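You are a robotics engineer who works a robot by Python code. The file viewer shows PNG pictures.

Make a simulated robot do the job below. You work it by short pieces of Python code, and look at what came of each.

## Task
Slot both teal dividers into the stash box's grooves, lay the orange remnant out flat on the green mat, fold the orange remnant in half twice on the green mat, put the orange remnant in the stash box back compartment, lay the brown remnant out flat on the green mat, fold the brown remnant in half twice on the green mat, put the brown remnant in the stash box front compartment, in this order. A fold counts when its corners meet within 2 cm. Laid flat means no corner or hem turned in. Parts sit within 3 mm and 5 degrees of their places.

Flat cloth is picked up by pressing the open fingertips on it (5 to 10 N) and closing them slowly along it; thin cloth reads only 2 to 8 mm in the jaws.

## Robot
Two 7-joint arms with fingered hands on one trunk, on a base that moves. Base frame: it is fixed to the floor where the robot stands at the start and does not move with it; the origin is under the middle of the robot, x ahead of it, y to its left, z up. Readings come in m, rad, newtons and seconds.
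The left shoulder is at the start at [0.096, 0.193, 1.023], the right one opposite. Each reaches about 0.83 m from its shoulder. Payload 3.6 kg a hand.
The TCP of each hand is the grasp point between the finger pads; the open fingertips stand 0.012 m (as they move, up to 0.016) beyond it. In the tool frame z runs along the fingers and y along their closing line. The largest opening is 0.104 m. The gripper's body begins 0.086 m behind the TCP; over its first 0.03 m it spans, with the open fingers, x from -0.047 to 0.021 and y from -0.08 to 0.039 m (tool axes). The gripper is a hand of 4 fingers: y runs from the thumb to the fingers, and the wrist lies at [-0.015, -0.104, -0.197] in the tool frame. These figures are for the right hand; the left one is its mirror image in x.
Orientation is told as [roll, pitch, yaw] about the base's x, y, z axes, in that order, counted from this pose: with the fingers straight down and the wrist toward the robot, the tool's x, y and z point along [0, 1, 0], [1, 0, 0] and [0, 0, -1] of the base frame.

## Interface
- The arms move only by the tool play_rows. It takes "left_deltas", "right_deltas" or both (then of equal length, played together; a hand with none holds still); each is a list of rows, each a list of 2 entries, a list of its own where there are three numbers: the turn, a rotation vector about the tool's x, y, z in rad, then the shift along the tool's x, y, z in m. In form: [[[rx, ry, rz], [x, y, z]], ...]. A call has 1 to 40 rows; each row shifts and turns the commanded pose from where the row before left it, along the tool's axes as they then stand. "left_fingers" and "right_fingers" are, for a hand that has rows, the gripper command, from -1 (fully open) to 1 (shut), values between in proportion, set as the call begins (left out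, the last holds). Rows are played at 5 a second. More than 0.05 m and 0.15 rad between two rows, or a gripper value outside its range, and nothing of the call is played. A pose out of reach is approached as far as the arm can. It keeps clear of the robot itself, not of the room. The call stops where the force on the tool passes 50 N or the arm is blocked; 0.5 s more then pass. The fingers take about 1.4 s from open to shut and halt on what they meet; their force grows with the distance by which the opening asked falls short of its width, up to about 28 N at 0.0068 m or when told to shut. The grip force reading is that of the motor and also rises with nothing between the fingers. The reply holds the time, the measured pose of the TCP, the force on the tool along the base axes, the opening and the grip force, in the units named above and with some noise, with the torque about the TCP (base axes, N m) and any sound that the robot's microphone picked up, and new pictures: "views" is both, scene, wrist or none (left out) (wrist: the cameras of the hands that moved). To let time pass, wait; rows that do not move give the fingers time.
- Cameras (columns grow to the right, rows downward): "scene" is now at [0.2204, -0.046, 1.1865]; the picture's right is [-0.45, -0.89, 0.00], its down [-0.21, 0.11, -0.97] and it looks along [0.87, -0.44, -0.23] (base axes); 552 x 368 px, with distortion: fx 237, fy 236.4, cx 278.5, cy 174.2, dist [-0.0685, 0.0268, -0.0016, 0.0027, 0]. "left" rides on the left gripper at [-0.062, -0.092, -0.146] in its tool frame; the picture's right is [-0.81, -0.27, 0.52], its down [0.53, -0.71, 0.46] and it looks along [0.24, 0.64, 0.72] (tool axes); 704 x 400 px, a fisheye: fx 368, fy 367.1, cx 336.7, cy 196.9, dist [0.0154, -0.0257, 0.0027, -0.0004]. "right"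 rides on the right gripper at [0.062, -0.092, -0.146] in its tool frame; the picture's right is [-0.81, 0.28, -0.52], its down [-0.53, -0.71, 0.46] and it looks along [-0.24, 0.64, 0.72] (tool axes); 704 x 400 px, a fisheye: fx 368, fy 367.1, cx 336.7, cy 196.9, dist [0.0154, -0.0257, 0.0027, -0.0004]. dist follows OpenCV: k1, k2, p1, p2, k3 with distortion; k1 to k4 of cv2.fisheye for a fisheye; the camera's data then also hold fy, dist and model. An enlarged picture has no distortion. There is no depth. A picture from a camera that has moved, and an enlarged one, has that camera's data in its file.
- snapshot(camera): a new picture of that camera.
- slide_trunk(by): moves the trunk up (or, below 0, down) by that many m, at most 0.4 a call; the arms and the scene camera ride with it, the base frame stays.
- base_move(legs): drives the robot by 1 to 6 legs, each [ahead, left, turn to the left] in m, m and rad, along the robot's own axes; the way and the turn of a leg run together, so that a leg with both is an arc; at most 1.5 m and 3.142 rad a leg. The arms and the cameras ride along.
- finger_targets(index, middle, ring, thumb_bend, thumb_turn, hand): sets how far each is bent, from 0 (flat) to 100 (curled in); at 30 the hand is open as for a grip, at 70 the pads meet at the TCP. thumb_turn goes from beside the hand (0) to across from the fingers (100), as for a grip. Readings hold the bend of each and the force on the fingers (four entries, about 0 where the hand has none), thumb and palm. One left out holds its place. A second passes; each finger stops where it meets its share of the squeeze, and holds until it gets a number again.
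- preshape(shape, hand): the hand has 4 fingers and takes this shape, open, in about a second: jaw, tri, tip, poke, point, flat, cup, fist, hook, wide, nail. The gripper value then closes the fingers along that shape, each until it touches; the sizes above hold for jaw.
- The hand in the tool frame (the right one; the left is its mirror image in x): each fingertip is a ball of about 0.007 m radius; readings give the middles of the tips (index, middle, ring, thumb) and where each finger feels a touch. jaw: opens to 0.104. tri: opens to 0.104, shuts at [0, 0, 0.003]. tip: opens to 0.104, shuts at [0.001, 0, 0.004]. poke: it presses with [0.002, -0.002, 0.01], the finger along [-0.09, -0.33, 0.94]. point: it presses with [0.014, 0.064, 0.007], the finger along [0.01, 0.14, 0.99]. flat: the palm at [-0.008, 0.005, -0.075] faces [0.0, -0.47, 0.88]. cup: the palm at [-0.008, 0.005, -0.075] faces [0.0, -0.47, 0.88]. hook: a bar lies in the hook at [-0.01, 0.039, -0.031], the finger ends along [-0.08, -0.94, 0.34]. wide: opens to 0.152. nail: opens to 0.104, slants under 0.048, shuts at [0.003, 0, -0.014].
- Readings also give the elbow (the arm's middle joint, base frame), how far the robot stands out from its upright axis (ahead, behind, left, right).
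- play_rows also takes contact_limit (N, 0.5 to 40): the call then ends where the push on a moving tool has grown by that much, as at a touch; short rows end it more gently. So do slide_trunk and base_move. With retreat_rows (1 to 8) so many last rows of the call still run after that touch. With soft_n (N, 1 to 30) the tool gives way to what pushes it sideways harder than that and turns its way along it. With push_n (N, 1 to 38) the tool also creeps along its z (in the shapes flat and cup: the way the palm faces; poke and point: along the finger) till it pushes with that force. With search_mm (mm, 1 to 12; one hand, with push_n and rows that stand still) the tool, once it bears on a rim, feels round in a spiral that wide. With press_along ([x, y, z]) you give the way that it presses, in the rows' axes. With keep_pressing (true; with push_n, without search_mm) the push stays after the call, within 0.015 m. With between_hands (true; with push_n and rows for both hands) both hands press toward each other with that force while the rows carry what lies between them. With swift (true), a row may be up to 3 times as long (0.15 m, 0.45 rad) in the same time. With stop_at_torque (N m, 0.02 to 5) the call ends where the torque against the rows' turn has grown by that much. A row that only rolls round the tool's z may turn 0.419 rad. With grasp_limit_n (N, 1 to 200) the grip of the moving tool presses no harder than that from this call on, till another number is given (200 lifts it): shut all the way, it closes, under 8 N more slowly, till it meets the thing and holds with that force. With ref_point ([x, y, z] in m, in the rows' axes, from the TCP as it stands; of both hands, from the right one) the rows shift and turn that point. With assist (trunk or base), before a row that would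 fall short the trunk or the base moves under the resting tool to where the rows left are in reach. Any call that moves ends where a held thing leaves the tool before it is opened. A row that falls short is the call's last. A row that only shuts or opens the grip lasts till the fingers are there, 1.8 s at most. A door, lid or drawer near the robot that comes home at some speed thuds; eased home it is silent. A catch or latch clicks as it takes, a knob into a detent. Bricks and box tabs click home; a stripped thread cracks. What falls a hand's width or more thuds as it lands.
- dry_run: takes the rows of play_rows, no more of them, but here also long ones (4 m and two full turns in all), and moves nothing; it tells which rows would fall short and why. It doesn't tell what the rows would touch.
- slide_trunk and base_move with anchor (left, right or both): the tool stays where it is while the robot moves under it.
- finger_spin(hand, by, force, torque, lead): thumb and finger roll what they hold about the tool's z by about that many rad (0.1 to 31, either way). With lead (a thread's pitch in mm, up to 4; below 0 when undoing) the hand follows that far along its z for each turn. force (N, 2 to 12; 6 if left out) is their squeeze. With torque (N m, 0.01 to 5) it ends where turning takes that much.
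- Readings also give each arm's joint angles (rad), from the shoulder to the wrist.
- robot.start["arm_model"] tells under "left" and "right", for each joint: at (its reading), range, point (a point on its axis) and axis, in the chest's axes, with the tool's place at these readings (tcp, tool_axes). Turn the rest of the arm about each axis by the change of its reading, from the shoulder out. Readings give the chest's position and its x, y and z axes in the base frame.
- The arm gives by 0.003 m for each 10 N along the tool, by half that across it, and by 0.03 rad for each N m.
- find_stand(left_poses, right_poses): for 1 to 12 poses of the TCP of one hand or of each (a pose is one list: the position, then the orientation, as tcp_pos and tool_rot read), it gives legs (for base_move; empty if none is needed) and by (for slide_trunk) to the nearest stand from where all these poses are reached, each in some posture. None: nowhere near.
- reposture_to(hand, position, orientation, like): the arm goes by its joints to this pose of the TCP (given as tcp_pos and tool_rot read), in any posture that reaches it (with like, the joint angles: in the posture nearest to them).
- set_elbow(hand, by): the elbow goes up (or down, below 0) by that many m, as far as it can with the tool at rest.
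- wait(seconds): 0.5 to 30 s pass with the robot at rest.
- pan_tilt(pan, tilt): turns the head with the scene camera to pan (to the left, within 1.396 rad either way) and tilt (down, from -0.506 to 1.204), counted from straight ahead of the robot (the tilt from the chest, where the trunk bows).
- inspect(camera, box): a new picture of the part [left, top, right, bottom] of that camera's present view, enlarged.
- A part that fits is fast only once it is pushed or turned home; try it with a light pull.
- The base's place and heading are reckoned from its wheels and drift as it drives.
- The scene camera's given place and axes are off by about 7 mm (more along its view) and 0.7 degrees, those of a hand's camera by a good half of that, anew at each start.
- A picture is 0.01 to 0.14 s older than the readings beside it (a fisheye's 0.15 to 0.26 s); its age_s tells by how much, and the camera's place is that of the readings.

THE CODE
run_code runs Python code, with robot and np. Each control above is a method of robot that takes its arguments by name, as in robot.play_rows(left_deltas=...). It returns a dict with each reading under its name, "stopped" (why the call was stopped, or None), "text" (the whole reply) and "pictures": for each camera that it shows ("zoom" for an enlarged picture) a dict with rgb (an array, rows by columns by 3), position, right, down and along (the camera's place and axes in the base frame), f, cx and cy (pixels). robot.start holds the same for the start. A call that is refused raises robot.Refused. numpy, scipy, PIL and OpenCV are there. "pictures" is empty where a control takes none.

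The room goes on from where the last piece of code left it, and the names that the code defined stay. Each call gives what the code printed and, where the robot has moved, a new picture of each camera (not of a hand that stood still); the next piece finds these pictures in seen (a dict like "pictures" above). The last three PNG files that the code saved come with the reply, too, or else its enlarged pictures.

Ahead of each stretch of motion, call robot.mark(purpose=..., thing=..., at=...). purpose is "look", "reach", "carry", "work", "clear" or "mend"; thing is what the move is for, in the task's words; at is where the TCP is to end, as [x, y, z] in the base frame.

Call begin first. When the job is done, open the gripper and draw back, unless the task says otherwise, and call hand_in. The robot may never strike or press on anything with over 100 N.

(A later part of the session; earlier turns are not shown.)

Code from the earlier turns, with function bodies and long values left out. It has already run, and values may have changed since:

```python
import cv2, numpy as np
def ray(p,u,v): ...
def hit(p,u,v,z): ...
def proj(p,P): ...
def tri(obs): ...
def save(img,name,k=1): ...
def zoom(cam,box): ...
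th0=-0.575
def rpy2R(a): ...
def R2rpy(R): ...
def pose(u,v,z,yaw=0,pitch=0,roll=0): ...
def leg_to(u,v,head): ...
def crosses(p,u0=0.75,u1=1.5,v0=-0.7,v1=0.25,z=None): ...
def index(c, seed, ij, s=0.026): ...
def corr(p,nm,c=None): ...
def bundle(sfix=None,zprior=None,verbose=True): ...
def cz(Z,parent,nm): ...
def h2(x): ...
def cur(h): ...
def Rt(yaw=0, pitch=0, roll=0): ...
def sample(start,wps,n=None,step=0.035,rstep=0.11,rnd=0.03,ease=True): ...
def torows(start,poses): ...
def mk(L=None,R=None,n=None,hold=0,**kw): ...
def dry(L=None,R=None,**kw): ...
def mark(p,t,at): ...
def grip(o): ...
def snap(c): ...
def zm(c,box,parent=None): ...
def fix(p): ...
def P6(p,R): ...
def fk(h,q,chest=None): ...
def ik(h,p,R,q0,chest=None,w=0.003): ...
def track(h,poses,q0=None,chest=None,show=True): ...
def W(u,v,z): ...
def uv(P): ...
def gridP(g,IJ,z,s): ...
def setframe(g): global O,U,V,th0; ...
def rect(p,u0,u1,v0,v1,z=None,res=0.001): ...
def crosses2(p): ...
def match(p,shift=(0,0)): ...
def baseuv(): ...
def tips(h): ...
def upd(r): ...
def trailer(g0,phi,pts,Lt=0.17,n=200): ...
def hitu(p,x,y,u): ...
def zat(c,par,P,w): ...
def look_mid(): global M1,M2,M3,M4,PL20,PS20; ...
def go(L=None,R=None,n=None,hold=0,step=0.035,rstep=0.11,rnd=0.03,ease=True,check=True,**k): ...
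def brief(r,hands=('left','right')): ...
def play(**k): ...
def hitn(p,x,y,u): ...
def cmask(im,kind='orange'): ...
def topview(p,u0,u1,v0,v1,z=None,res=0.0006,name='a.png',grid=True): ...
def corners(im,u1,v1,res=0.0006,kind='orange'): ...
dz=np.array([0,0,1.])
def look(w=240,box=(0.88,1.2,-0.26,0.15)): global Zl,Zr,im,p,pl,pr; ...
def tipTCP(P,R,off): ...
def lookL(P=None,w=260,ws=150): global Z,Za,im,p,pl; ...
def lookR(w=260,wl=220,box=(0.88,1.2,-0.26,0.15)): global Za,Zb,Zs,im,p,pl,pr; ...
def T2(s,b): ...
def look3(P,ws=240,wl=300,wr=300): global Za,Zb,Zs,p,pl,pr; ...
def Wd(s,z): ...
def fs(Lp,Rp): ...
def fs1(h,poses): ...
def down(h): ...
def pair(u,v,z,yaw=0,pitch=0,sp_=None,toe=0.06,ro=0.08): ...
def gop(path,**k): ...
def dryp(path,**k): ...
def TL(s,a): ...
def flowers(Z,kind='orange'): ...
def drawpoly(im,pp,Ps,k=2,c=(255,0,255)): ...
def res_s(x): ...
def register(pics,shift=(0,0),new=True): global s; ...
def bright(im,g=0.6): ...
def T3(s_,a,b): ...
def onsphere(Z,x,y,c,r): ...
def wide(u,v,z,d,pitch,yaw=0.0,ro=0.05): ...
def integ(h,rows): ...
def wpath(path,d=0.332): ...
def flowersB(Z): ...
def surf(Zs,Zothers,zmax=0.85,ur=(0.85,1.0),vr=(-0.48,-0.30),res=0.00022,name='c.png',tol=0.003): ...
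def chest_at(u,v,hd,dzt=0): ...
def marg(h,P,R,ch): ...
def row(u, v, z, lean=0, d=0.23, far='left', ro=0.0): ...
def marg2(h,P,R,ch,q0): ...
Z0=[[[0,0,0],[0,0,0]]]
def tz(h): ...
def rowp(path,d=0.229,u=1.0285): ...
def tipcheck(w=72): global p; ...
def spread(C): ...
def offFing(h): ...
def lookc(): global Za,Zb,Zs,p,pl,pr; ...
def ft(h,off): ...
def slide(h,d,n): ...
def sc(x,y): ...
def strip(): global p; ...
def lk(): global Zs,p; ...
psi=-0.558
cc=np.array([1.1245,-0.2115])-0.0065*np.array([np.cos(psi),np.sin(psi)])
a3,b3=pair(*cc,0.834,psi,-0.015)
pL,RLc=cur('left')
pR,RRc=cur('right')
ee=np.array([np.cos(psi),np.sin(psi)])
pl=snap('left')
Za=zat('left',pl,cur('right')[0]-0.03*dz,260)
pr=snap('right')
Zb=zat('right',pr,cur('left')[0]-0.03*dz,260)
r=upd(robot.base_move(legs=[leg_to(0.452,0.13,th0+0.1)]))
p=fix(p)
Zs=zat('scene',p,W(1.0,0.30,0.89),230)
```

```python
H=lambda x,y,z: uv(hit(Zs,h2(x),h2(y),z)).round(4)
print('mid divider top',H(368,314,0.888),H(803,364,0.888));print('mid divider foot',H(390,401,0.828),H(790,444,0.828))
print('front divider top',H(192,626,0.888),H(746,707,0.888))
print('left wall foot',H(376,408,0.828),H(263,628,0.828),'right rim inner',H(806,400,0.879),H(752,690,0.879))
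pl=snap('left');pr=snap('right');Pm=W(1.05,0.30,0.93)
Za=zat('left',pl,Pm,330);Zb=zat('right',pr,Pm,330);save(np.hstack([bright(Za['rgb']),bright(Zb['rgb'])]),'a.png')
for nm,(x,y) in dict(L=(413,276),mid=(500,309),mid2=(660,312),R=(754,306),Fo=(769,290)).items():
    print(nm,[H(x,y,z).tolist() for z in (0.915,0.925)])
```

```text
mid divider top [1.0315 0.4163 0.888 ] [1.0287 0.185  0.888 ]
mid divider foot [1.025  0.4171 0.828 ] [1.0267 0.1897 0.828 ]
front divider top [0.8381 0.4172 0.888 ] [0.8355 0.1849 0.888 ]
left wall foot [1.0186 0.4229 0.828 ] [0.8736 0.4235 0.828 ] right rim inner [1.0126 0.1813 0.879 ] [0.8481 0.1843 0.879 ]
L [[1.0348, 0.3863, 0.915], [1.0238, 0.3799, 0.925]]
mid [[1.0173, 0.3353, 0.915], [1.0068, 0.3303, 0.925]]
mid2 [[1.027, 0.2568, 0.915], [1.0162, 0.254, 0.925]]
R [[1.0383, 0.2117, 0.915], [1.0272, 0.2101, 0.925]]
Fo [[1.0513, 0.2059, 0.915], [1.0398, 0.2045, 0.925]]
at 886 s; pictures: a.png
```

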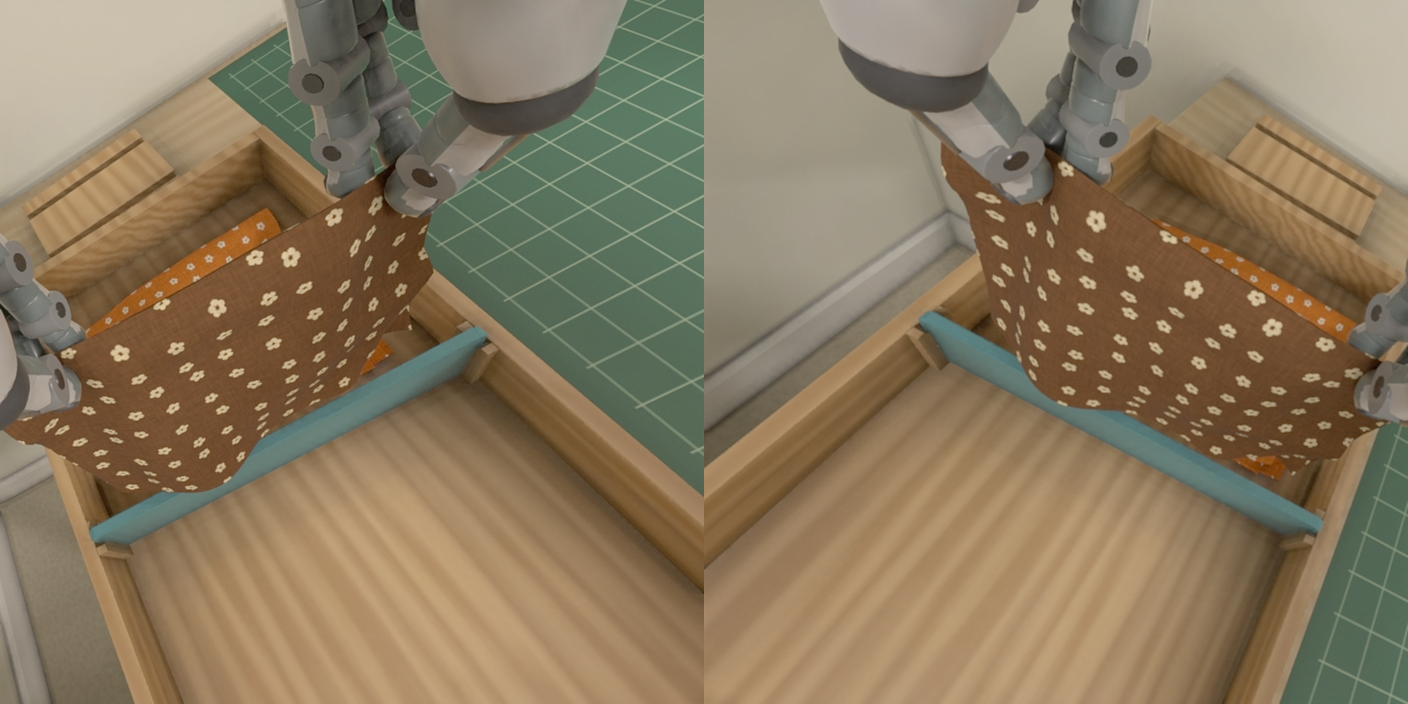

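```python
vb=0.304
pathA=[(1.088,vb,1.04,0,0),(1.088,vb,1.002,0,0),(1.03,vb,0.996,0,0),(0.97,vb,0.975,0,0),(0.935,vb,0.935,0,0),(0.916,vb,0.900,0,0)]
pathB=[(0.904,vb,0.872,0,0),(0.897,vb,0.856,0,0)]
P=[pair(*x) for x in pathA+pathB];t=robot.dry_run(**mk([a for a,b in P],[b for a,b in P],step=0.02))['text'];print(t[:200]);assert 'every row' in t
mark('carry','brown remnant',pair(*pathB[-1])[0][0])
r=gop(pathA,step=0.015,rnd=0.008)
p=fix(snap('scene'));Zs=zat('scene',p,W(0.96,0.30,0.88),200);save(Zs['rgb'],'b.png',2)
```

```text
every row is in reach
left fingertips at the last pose, as now bent (base frame): [[0.946, -0.178, 0.854], [0.956, -0.166, 0.852], [0.965, -0.141, 0.921], [0.94, -0.162, 0.853]]
right fingertips at th
t 894.3 stopped None
left [0.9163 0.3694 0.9016] F [-0.4, -0.8, 0.0] open 0.0001 gf 14.1 ff [0.0, 0.0, 0.0, 0.0, 0.1, 0.0] elb [0.6  0.6  1.06] q [ 1.22  1.06 -0.87  2.17  0.82 -1.22  0.85]
right [0.9162 0.2375 0.8997] F [-0.1, -0.1, 0.1] open 0.0001 gf 14.5 ff [0.1, 0.0, 0.0, 0.0, 0.0, 0.0] elb [ 0.84 -0.09  1.11] q [ 1.85  0.3  -1.63  1.96  0.7  -1.56  1.75]
>> ['stops so far: 1, the hardest at 62 N']
at 895 s; pictures: scene, right, left, b.png
```

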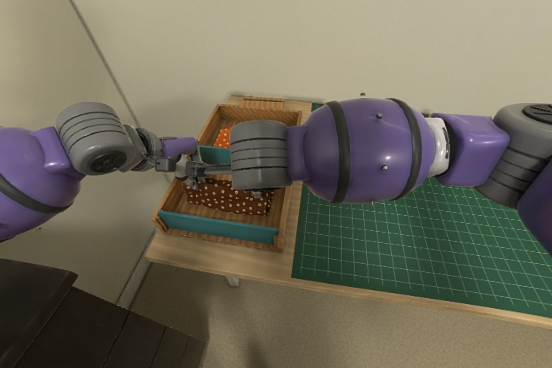

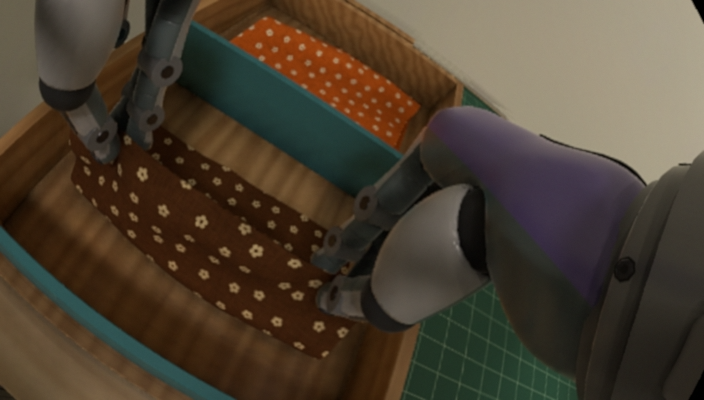

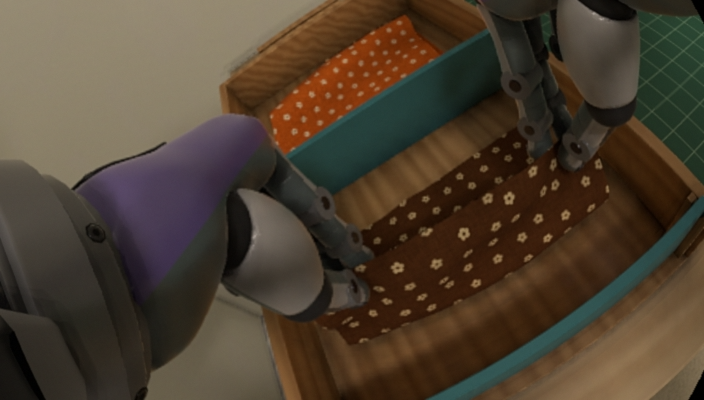

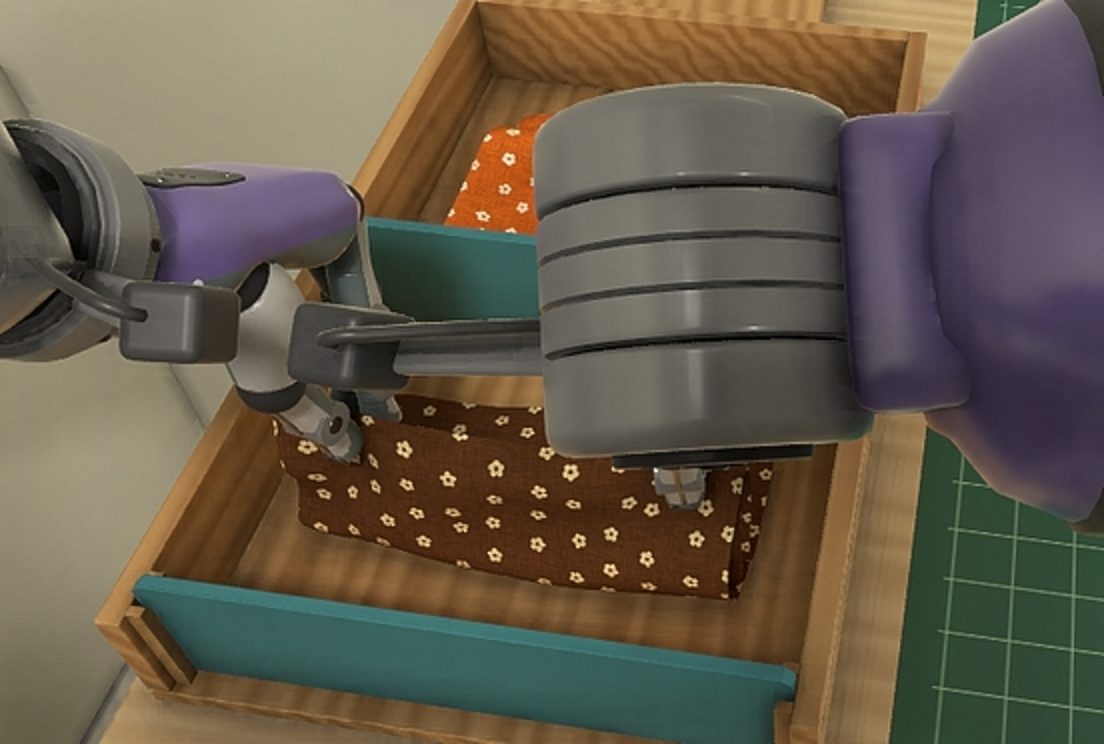

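```python
print(uv(cur('left')[0]), uv(cur('right')[0]))
import inspect as _i
p=snap('scene');pl=snap('left');pr=snap('right')
save(p['rgb'],'s.png',2);save(pl['rgb'],'l.png',2);save(pr['rgb'],'r.png',2)
```

```text
[0.9163 0.3694 0.9016] [0.9162 0.2375 0.8997]
at 898 s; pictures: s.png, l.png, r.png
```

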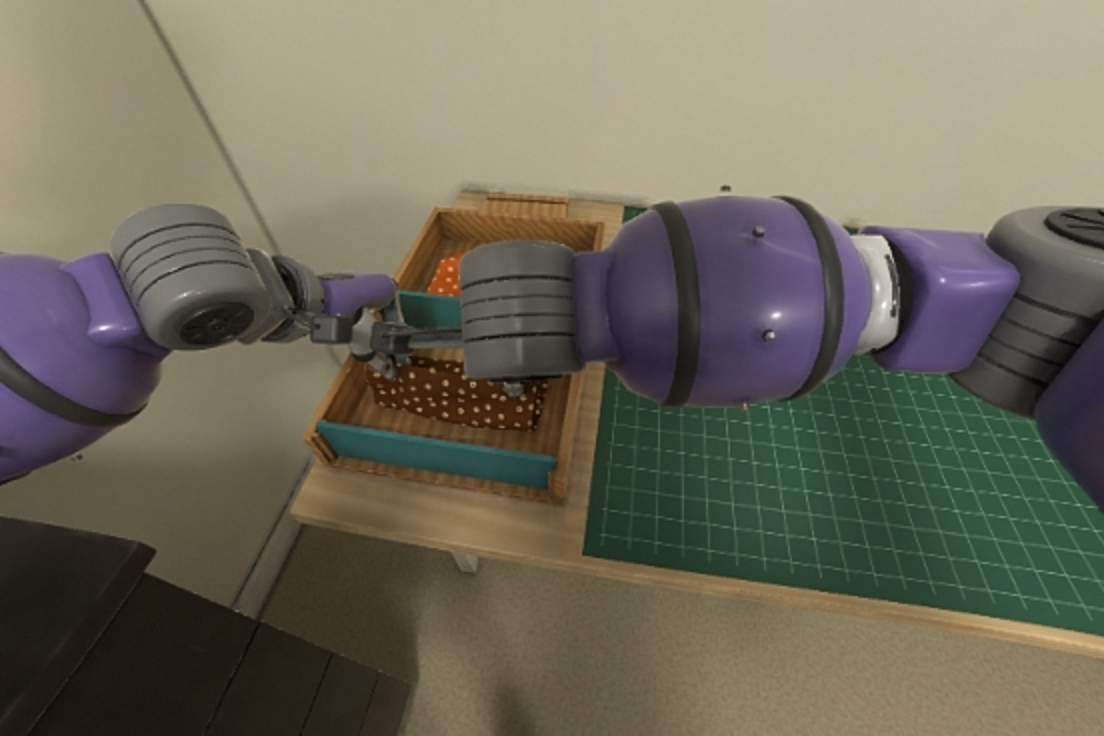

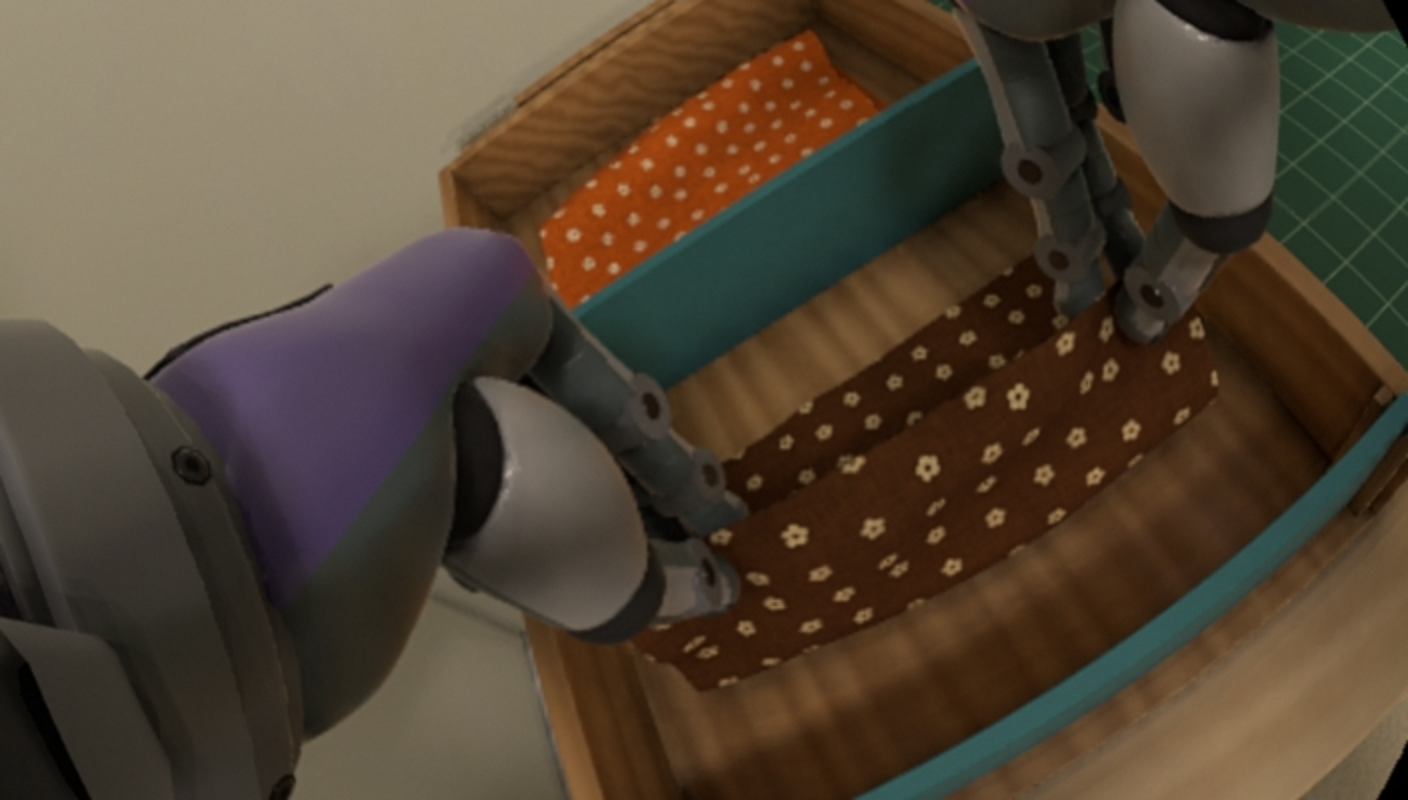

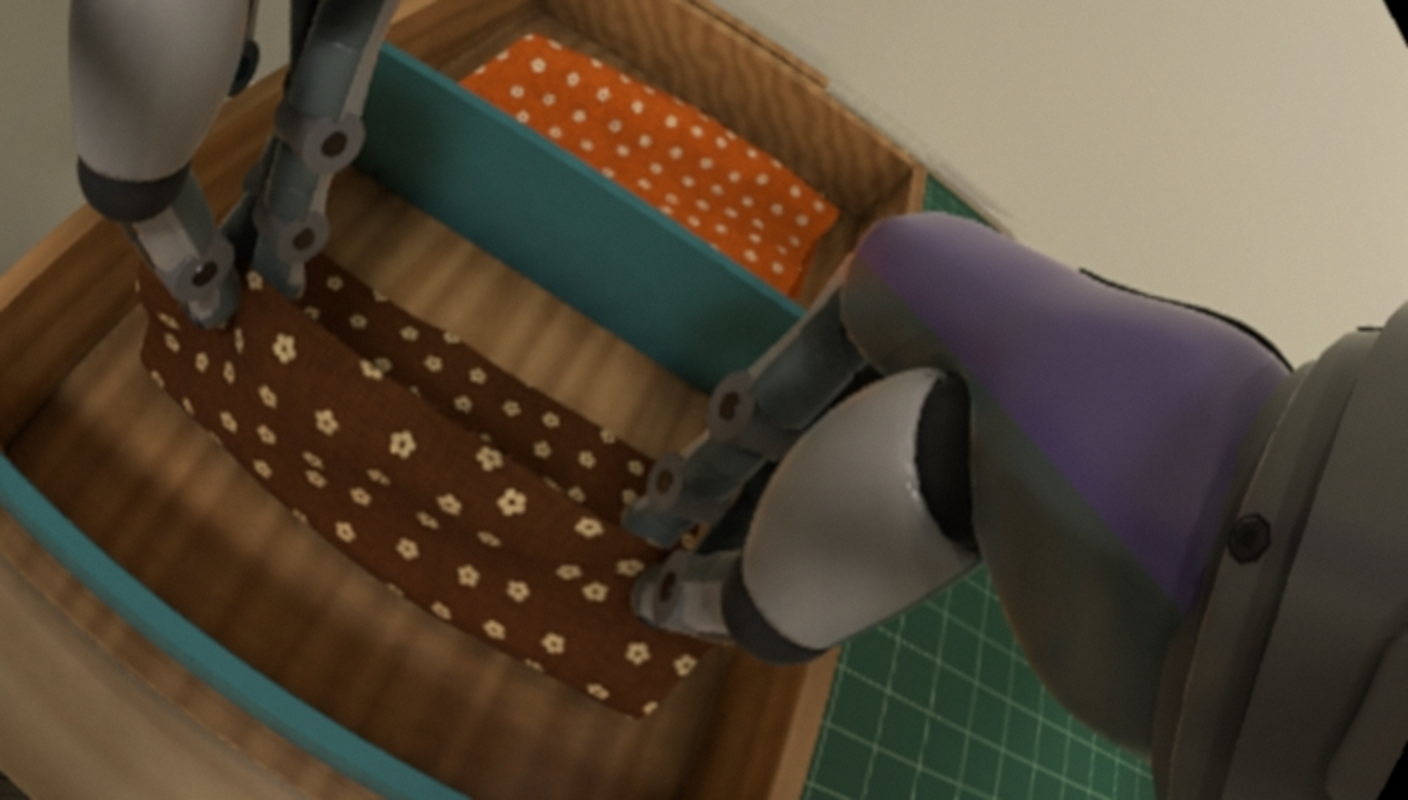

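```python
mark('carry','brown remnant',W(0.985,0.304,0.933))
r=gop([(0.945,0.304,0.930,0,0),(0.985,0.304,0.933,0,0)],step=0.008,rnd=0.02)
brief(r)
look3(W(0.98,0.30,0.85),ws=200,wl=360,wr=360)
```

```text
t 901.5 stopped None
left [0.9841 0.3705 0.9325] F [-0.5, 0.2, -0.4] open 0.0001 gf 13.4 ff [0.0, 0.1, 0.1, 0.1, 0.0, 0.0] elb [0.66 0.58 1.06] q [ 1.41  0.9  -0.89  1.92  0.9  -1.28  0.71]
right [0.9849 0.2391 0.9329] F [0.6, 1.0, -0.8] open 0.0001 gf 14.5 ff [0.1, 0.0, 0.0, 0.1, 0.1, 0.0] elb [ 0.85 -0.09  1.13] q [ 1.92  0.3  -1.56  1.74  0.8  -1.45  1.55]
>> ['stops so far: 1, the hardest at 62 N']
t 901.5 stopped None
left [0.9841 0.3705 0.9325] F [-0.5, 0.2, -0.4] open 0.0001 gf 13.4 ff [0.0, 0.1, 0.1, 0.1, 0.0, 0.0] elb [0.66 0.58 1.06] q [ 1.41  0.9  -0.89  1.92  0.9  -1.28  0.71]
right [0.9849 0.2391 0.9329] F [0.6, 1.0, -0.8] open 0.0001 gf 14.5 ff [0.1, 0.0, 0.0, 0.1, 0.1, 0.0] elb [ 0.85 -0.09  1.13] q [ 1.92  0.3  -1.56  1.74  0.8  -1.45  1.55]
at 903 s; pictures: scene, right, left, a.png, b.png
```

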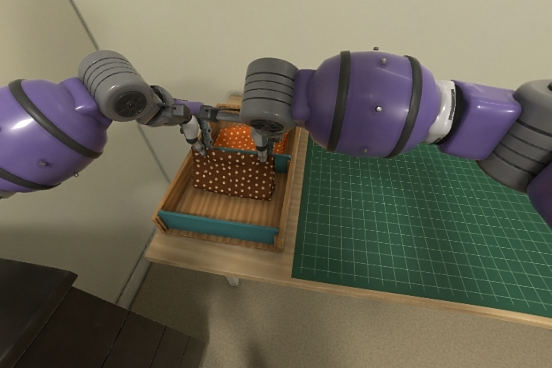

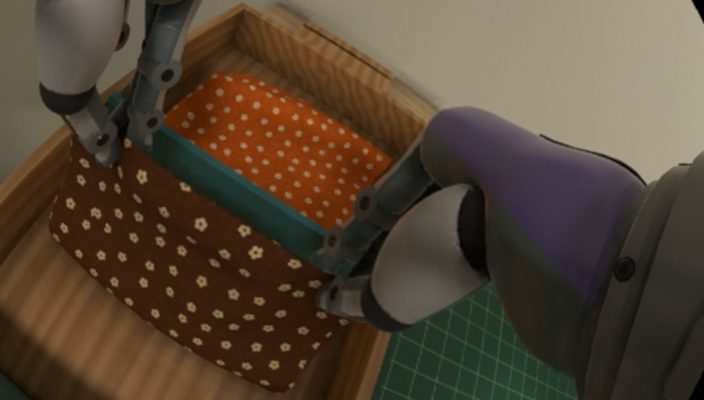

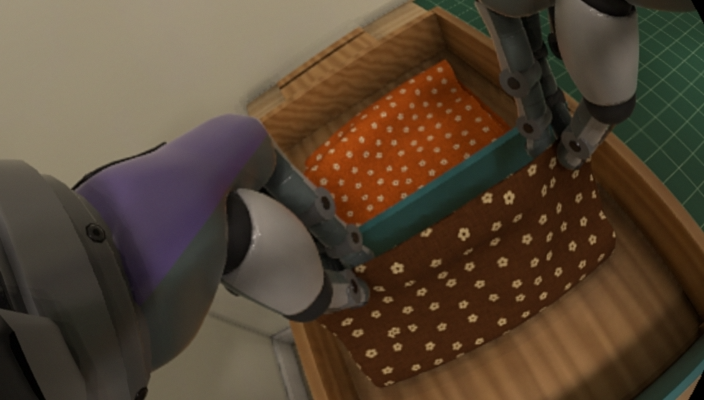

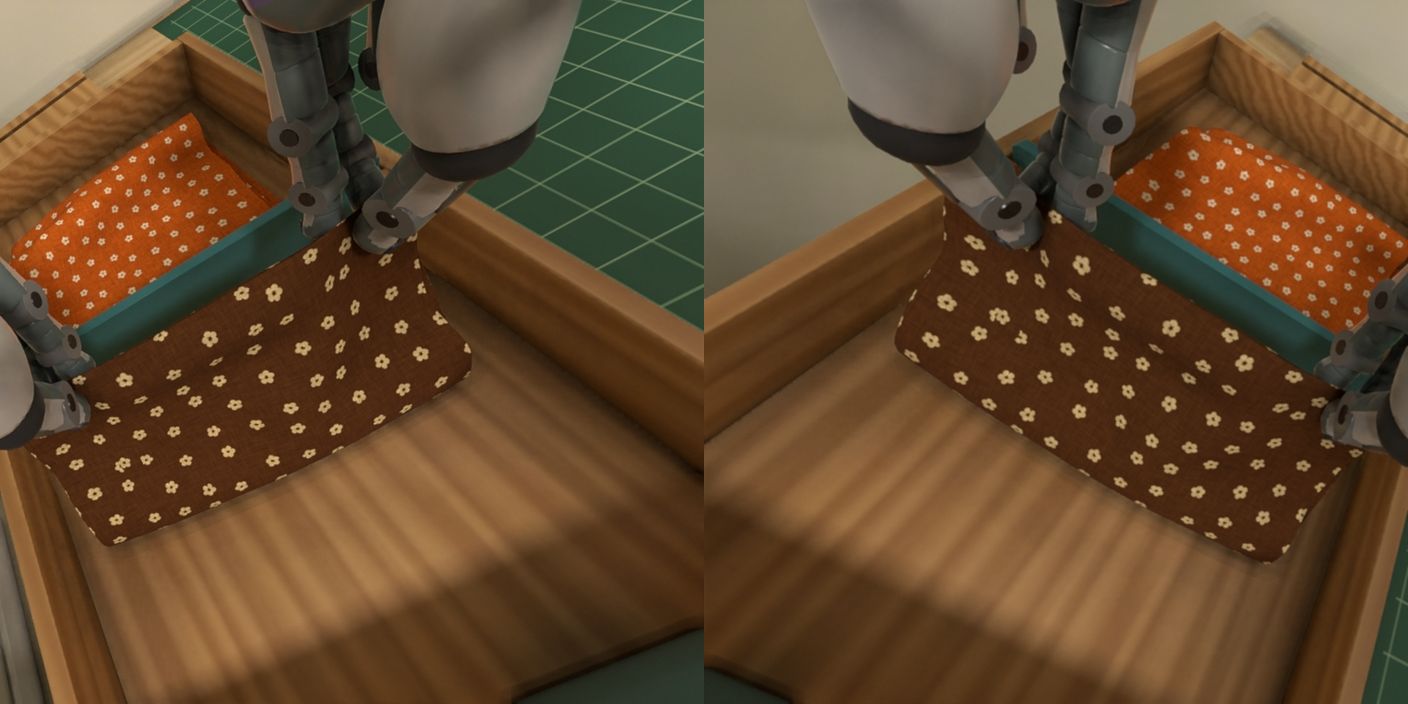

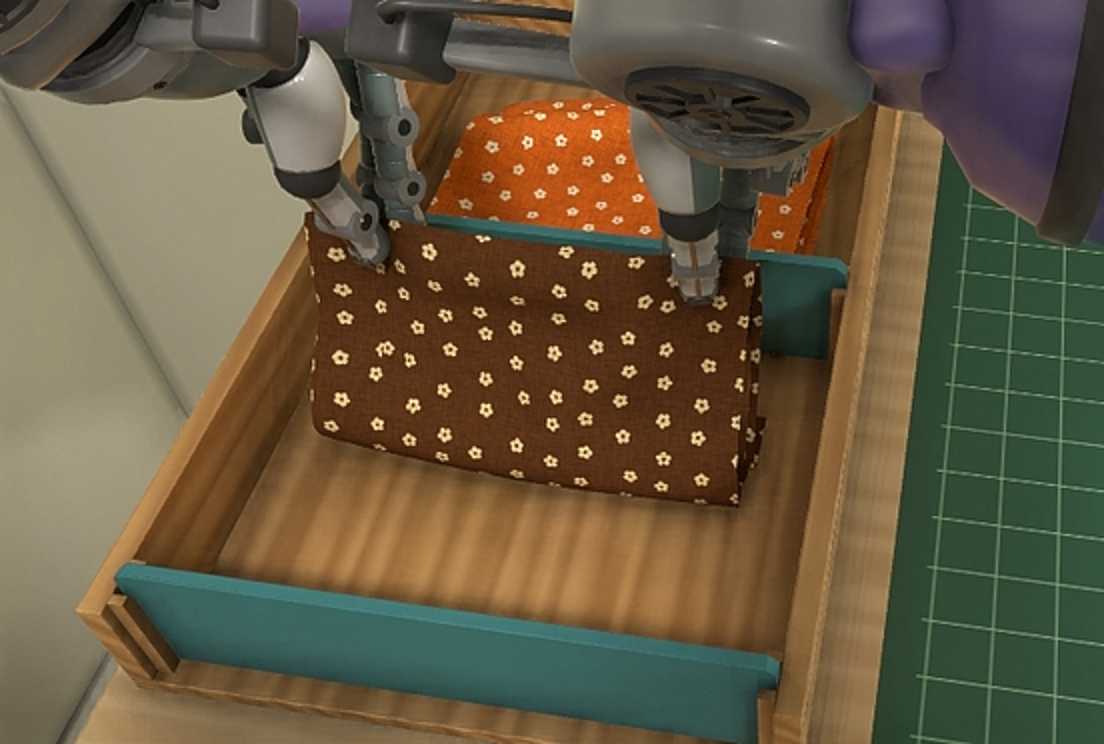

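```python
print(H(768,418,0.833),H(768,418,0.84),H(738,505,0.838),H(316,430,0.838),H(828,358,0.828))
Zs=zat('scene',p,W(0.975,0.21,0.85),92);save(bright(Zs['rgb']),'b.png',2)
```

```text
[0.9821 0.2105 0.833 ] [0.9766 0.2096 0.84  ] [0.9303 0.2152 0.838 ] [0.9419 0.4054 0.838 ] [1.026  0.1886 0.828 ]
at 903 s; pictures: b.png
```

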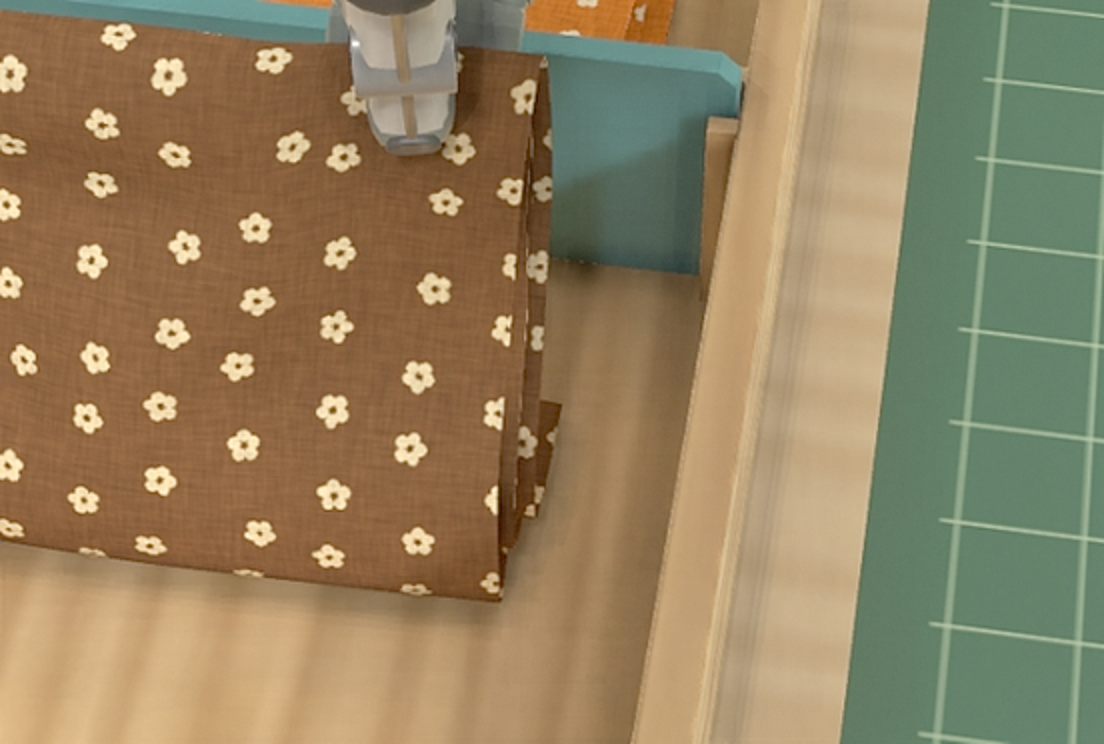

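```python
Zs2=Zs
Zs=zat('scene',p,W(0.98,0.30,0.85),200)
print(TL((738,505),(470,377)), T2((316,432),(897,348)))
print(TL((701,480),(422,354)), T2((331,425),(930,340)))
print(TL((701,405),(402,327)), T2((341,399),(946,302)))
print(TL((755,262),(418,235)))
print(uv(np.array(p['position'])))
```

```text
(array([0.9299, 0.2153, 0.8383]), [0.0002, 0.0002]) (array([0.8269, 0.2987, 1.0769]), [0.0454, 0.0454])
(array([0.9412, 0.2289, 0.8453]), [0.0056, 0.0056]) (array([0.8291, 0.298 , 1.0744]), [0.0441, 0.0441])
(array([0.9519, 0.2336, 0.8747]), [0.0002, 0.0002]) (array([0.8298, 0.2979, 1.0753]), [0.0397, 0.0397])
(array([0.97  , 0.2197, 0.9286]), [0.0112, 0.0112])
[0.6304 0.154  1.2822]
at 903 s; pictures: 2128_zoom.png
```

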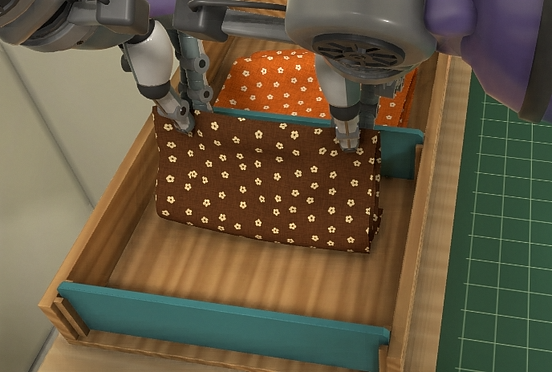

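```python
mark('mend','brown remnant',W(1.002,0.304,0.968))
r=gop([(0.988,0.304,0.962,0,0),(1.002,0.304,0.968,0,0)],step=0.008,rnd=0.012)
look3(W(0.99,0.30,0.86),ws=200,wl=360,wr=360)
Zs2=zat('scene',p,W(1.0,0.22,0.87),110);save(bright(Zs2['rgb']),'c.png',2)
```

```text
t 905.3 stopped None
left [1.0022 0.3675 0.9679] F [0.1, 0.4, -0.1] open 0.0001 gf 14.0 ff [0.0, 0.1, 0.0, 0.1, 0.1, 0.0] elb [0.68 0.57 1.07] q [ 1.51  0.85 -0.87  1.86  0.95 -1.36  0.68]
right [1.0028 0.2372 0.9686] F [-0.7, 0.2, 0.6] open 0.0001 gf 13.9 ff [0.0, 0.0, 0.0, 0.1, 0.0, 0.0] elb [ 0.85 -0.08  1.15] q [ 1.98  0.29 -1.52  1.69  0.88 -1.46  1.48]
>> ['stops so far: 1, the hardest at 62 N']
at 908 s; pictures: scene, right, left, a.png, b.png, c.png
```

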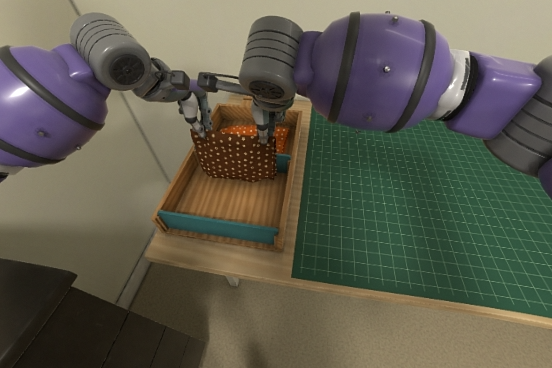

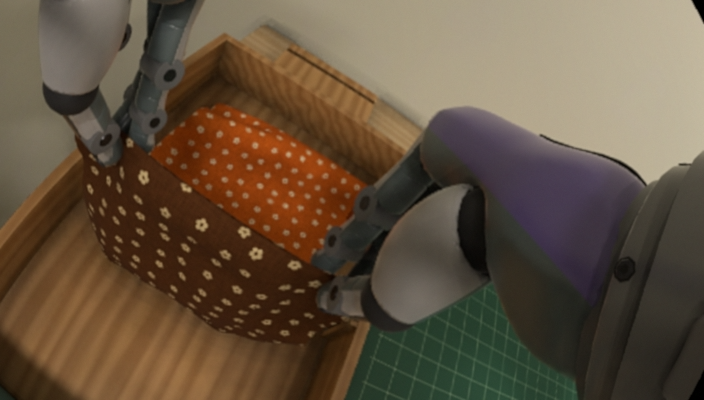

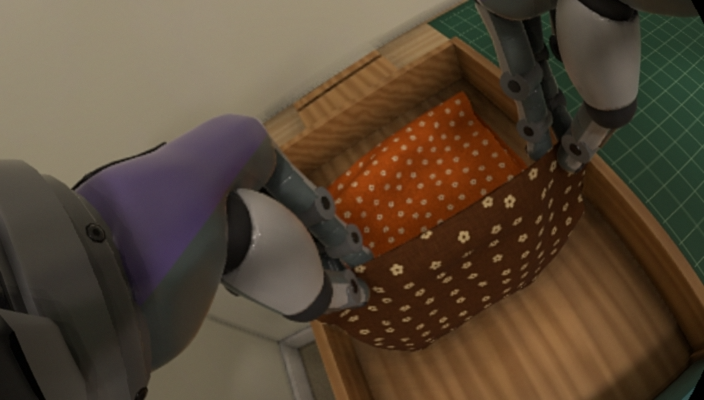

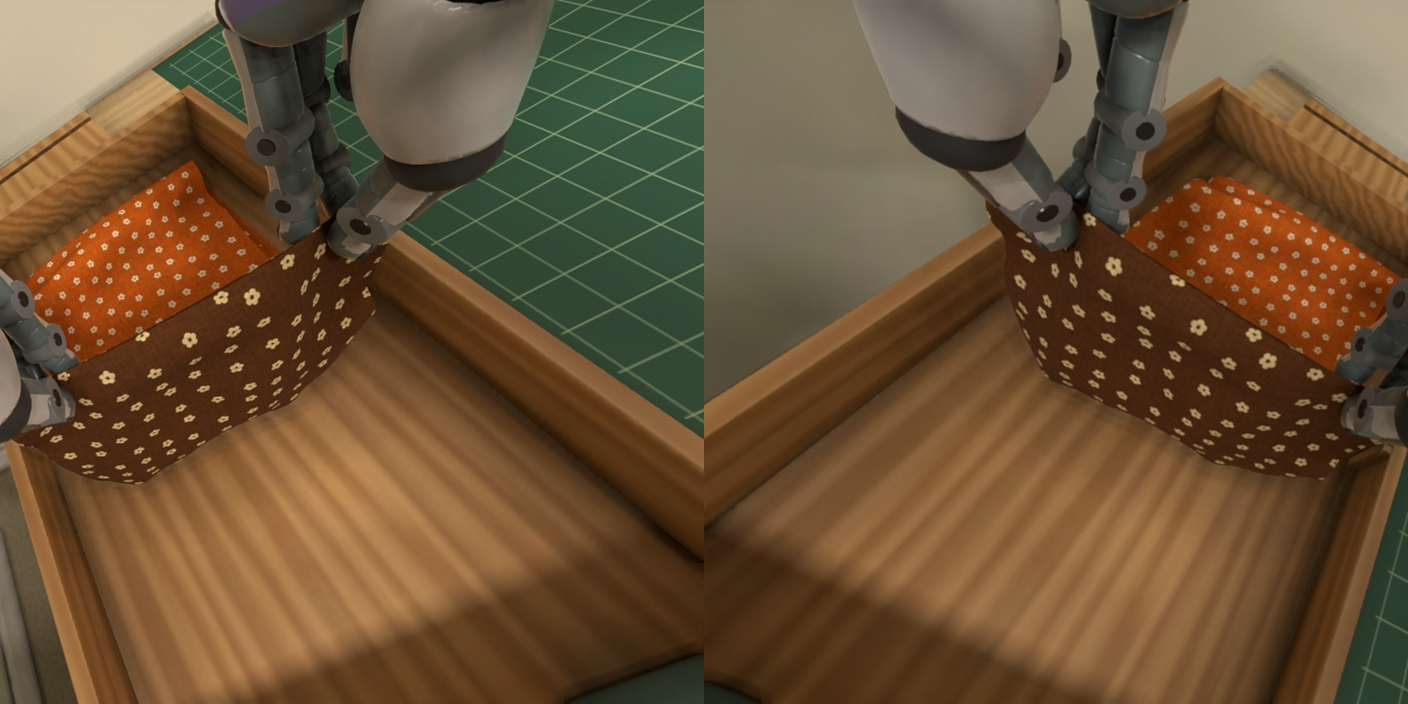

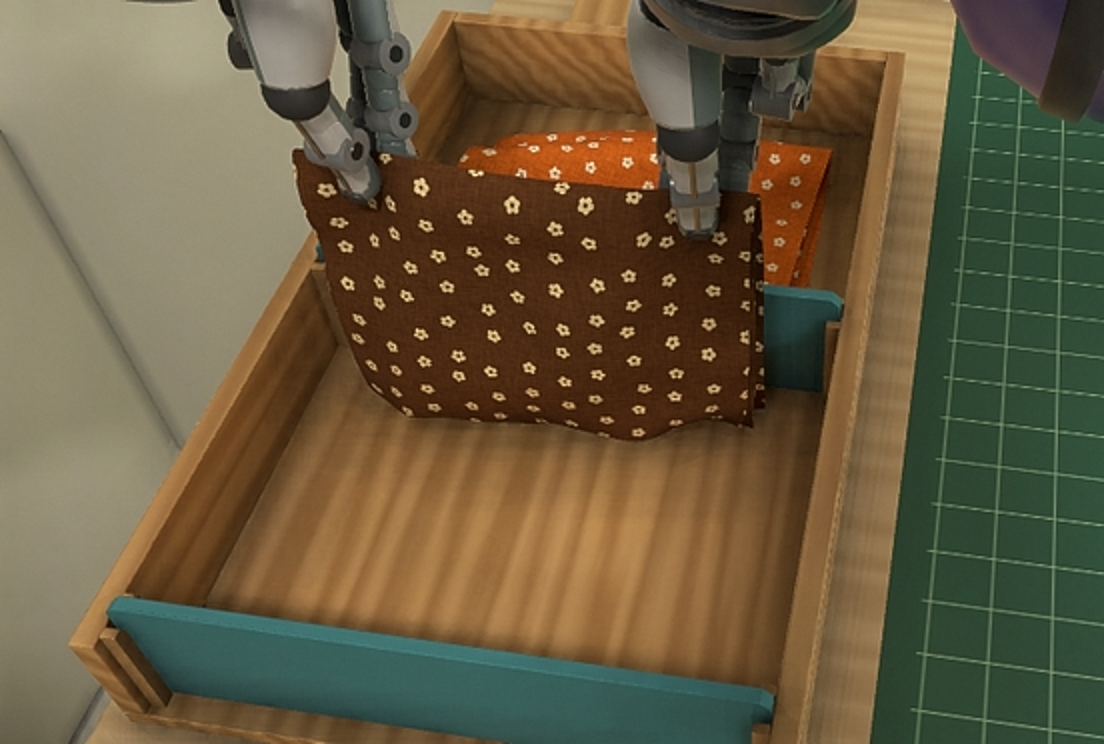

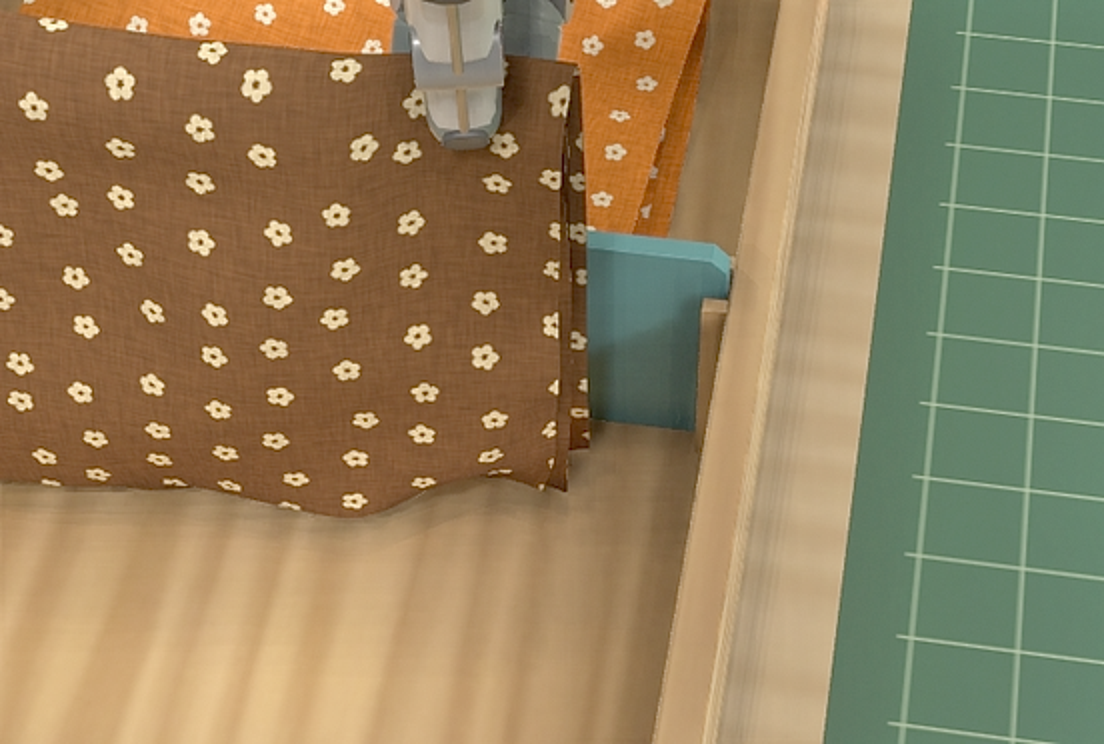

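```python
print(TL((752,428),(375,313)),TL((637,440),(293,403)),TL((638,432),(293,396)),TL((408,415),(143,482)))
print(T3((637,440),(293,403),(1215,462)),T3((408,415),(143,482),(1050,378)))
print(H(637,440,0.83),H(752,428,0.83),H(408,415,0.83),H(764,408,0.84))
```

```text
(array([0.9878, 0.2098, 0.8531]), [0.0089, 0.0089]) (array([0.9782, 0.267 , 0.8351]), [0.0003, 0.0003]) (array([0.9799, 0.2659, 0.8396]), [0.0005, 0.0005]) (array([0.9775, 0.3716, 0.8357]), [0.0014, 0.0014])
(array([0.9776, 0.2657, 0.8361]), [0.0008, 0.0017, 0.0024]) (array([0.9763, 0.3694, 0.8366]), [0.0029, 0.0019, 0.0037])
[0.9824 0.2681 0.83  ] [0.9971 0.2176 0.83  ] [0.9811 0.3756 0.83  ] [1.0014 0.2127 0.84  ]
at 908 s; pictures: none, as the robot has not moved
```

```python
mark('mend','brown remnant',W(1.022,0.304,0.981))
r=gop([(1.008,0.304,0.981,0,0),(1.022,0.304,0.981,0,0)],step=0.007,rnd=0.008)
look3(W(1.0,0.30,0.86),ws=200,wl=360,wr=360)
Zs2=zat('scene',p,W(1.01,0.22,0.87),110);save(bright(Zs2['rgb']),'c.png',2)
```

```text
t 910.0 stopped None
left [1.0237 0.3707 0.9805] F [0.3, -0.7, -0.8] open 0.0001 gf 13.5 ff [0.1, 0.0, 0.0, 0.0, 0.0, 0.1] elb [0.69 0.56 1.08] q [ 1.55  0.8  -0.87  1.77  0.96 -1.37  0.62]
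right [1.0221 0.2393 0.9804] F [0.0, 1.3, -0.2] open 0.0001 gf 13.7 ff [0.0, 0.0, 0.0, 0.1, 0.1, 0.0] elb [ 0.85 -0.08  1.16] q [ 2.    0.27 -1.49  1.61  0.9  -1.44  1.43]
>> ['stops so far: 1, the hardest at 62 N']
at 913 s; pictures: scene, right, left, a.png, b.png, c.png
```

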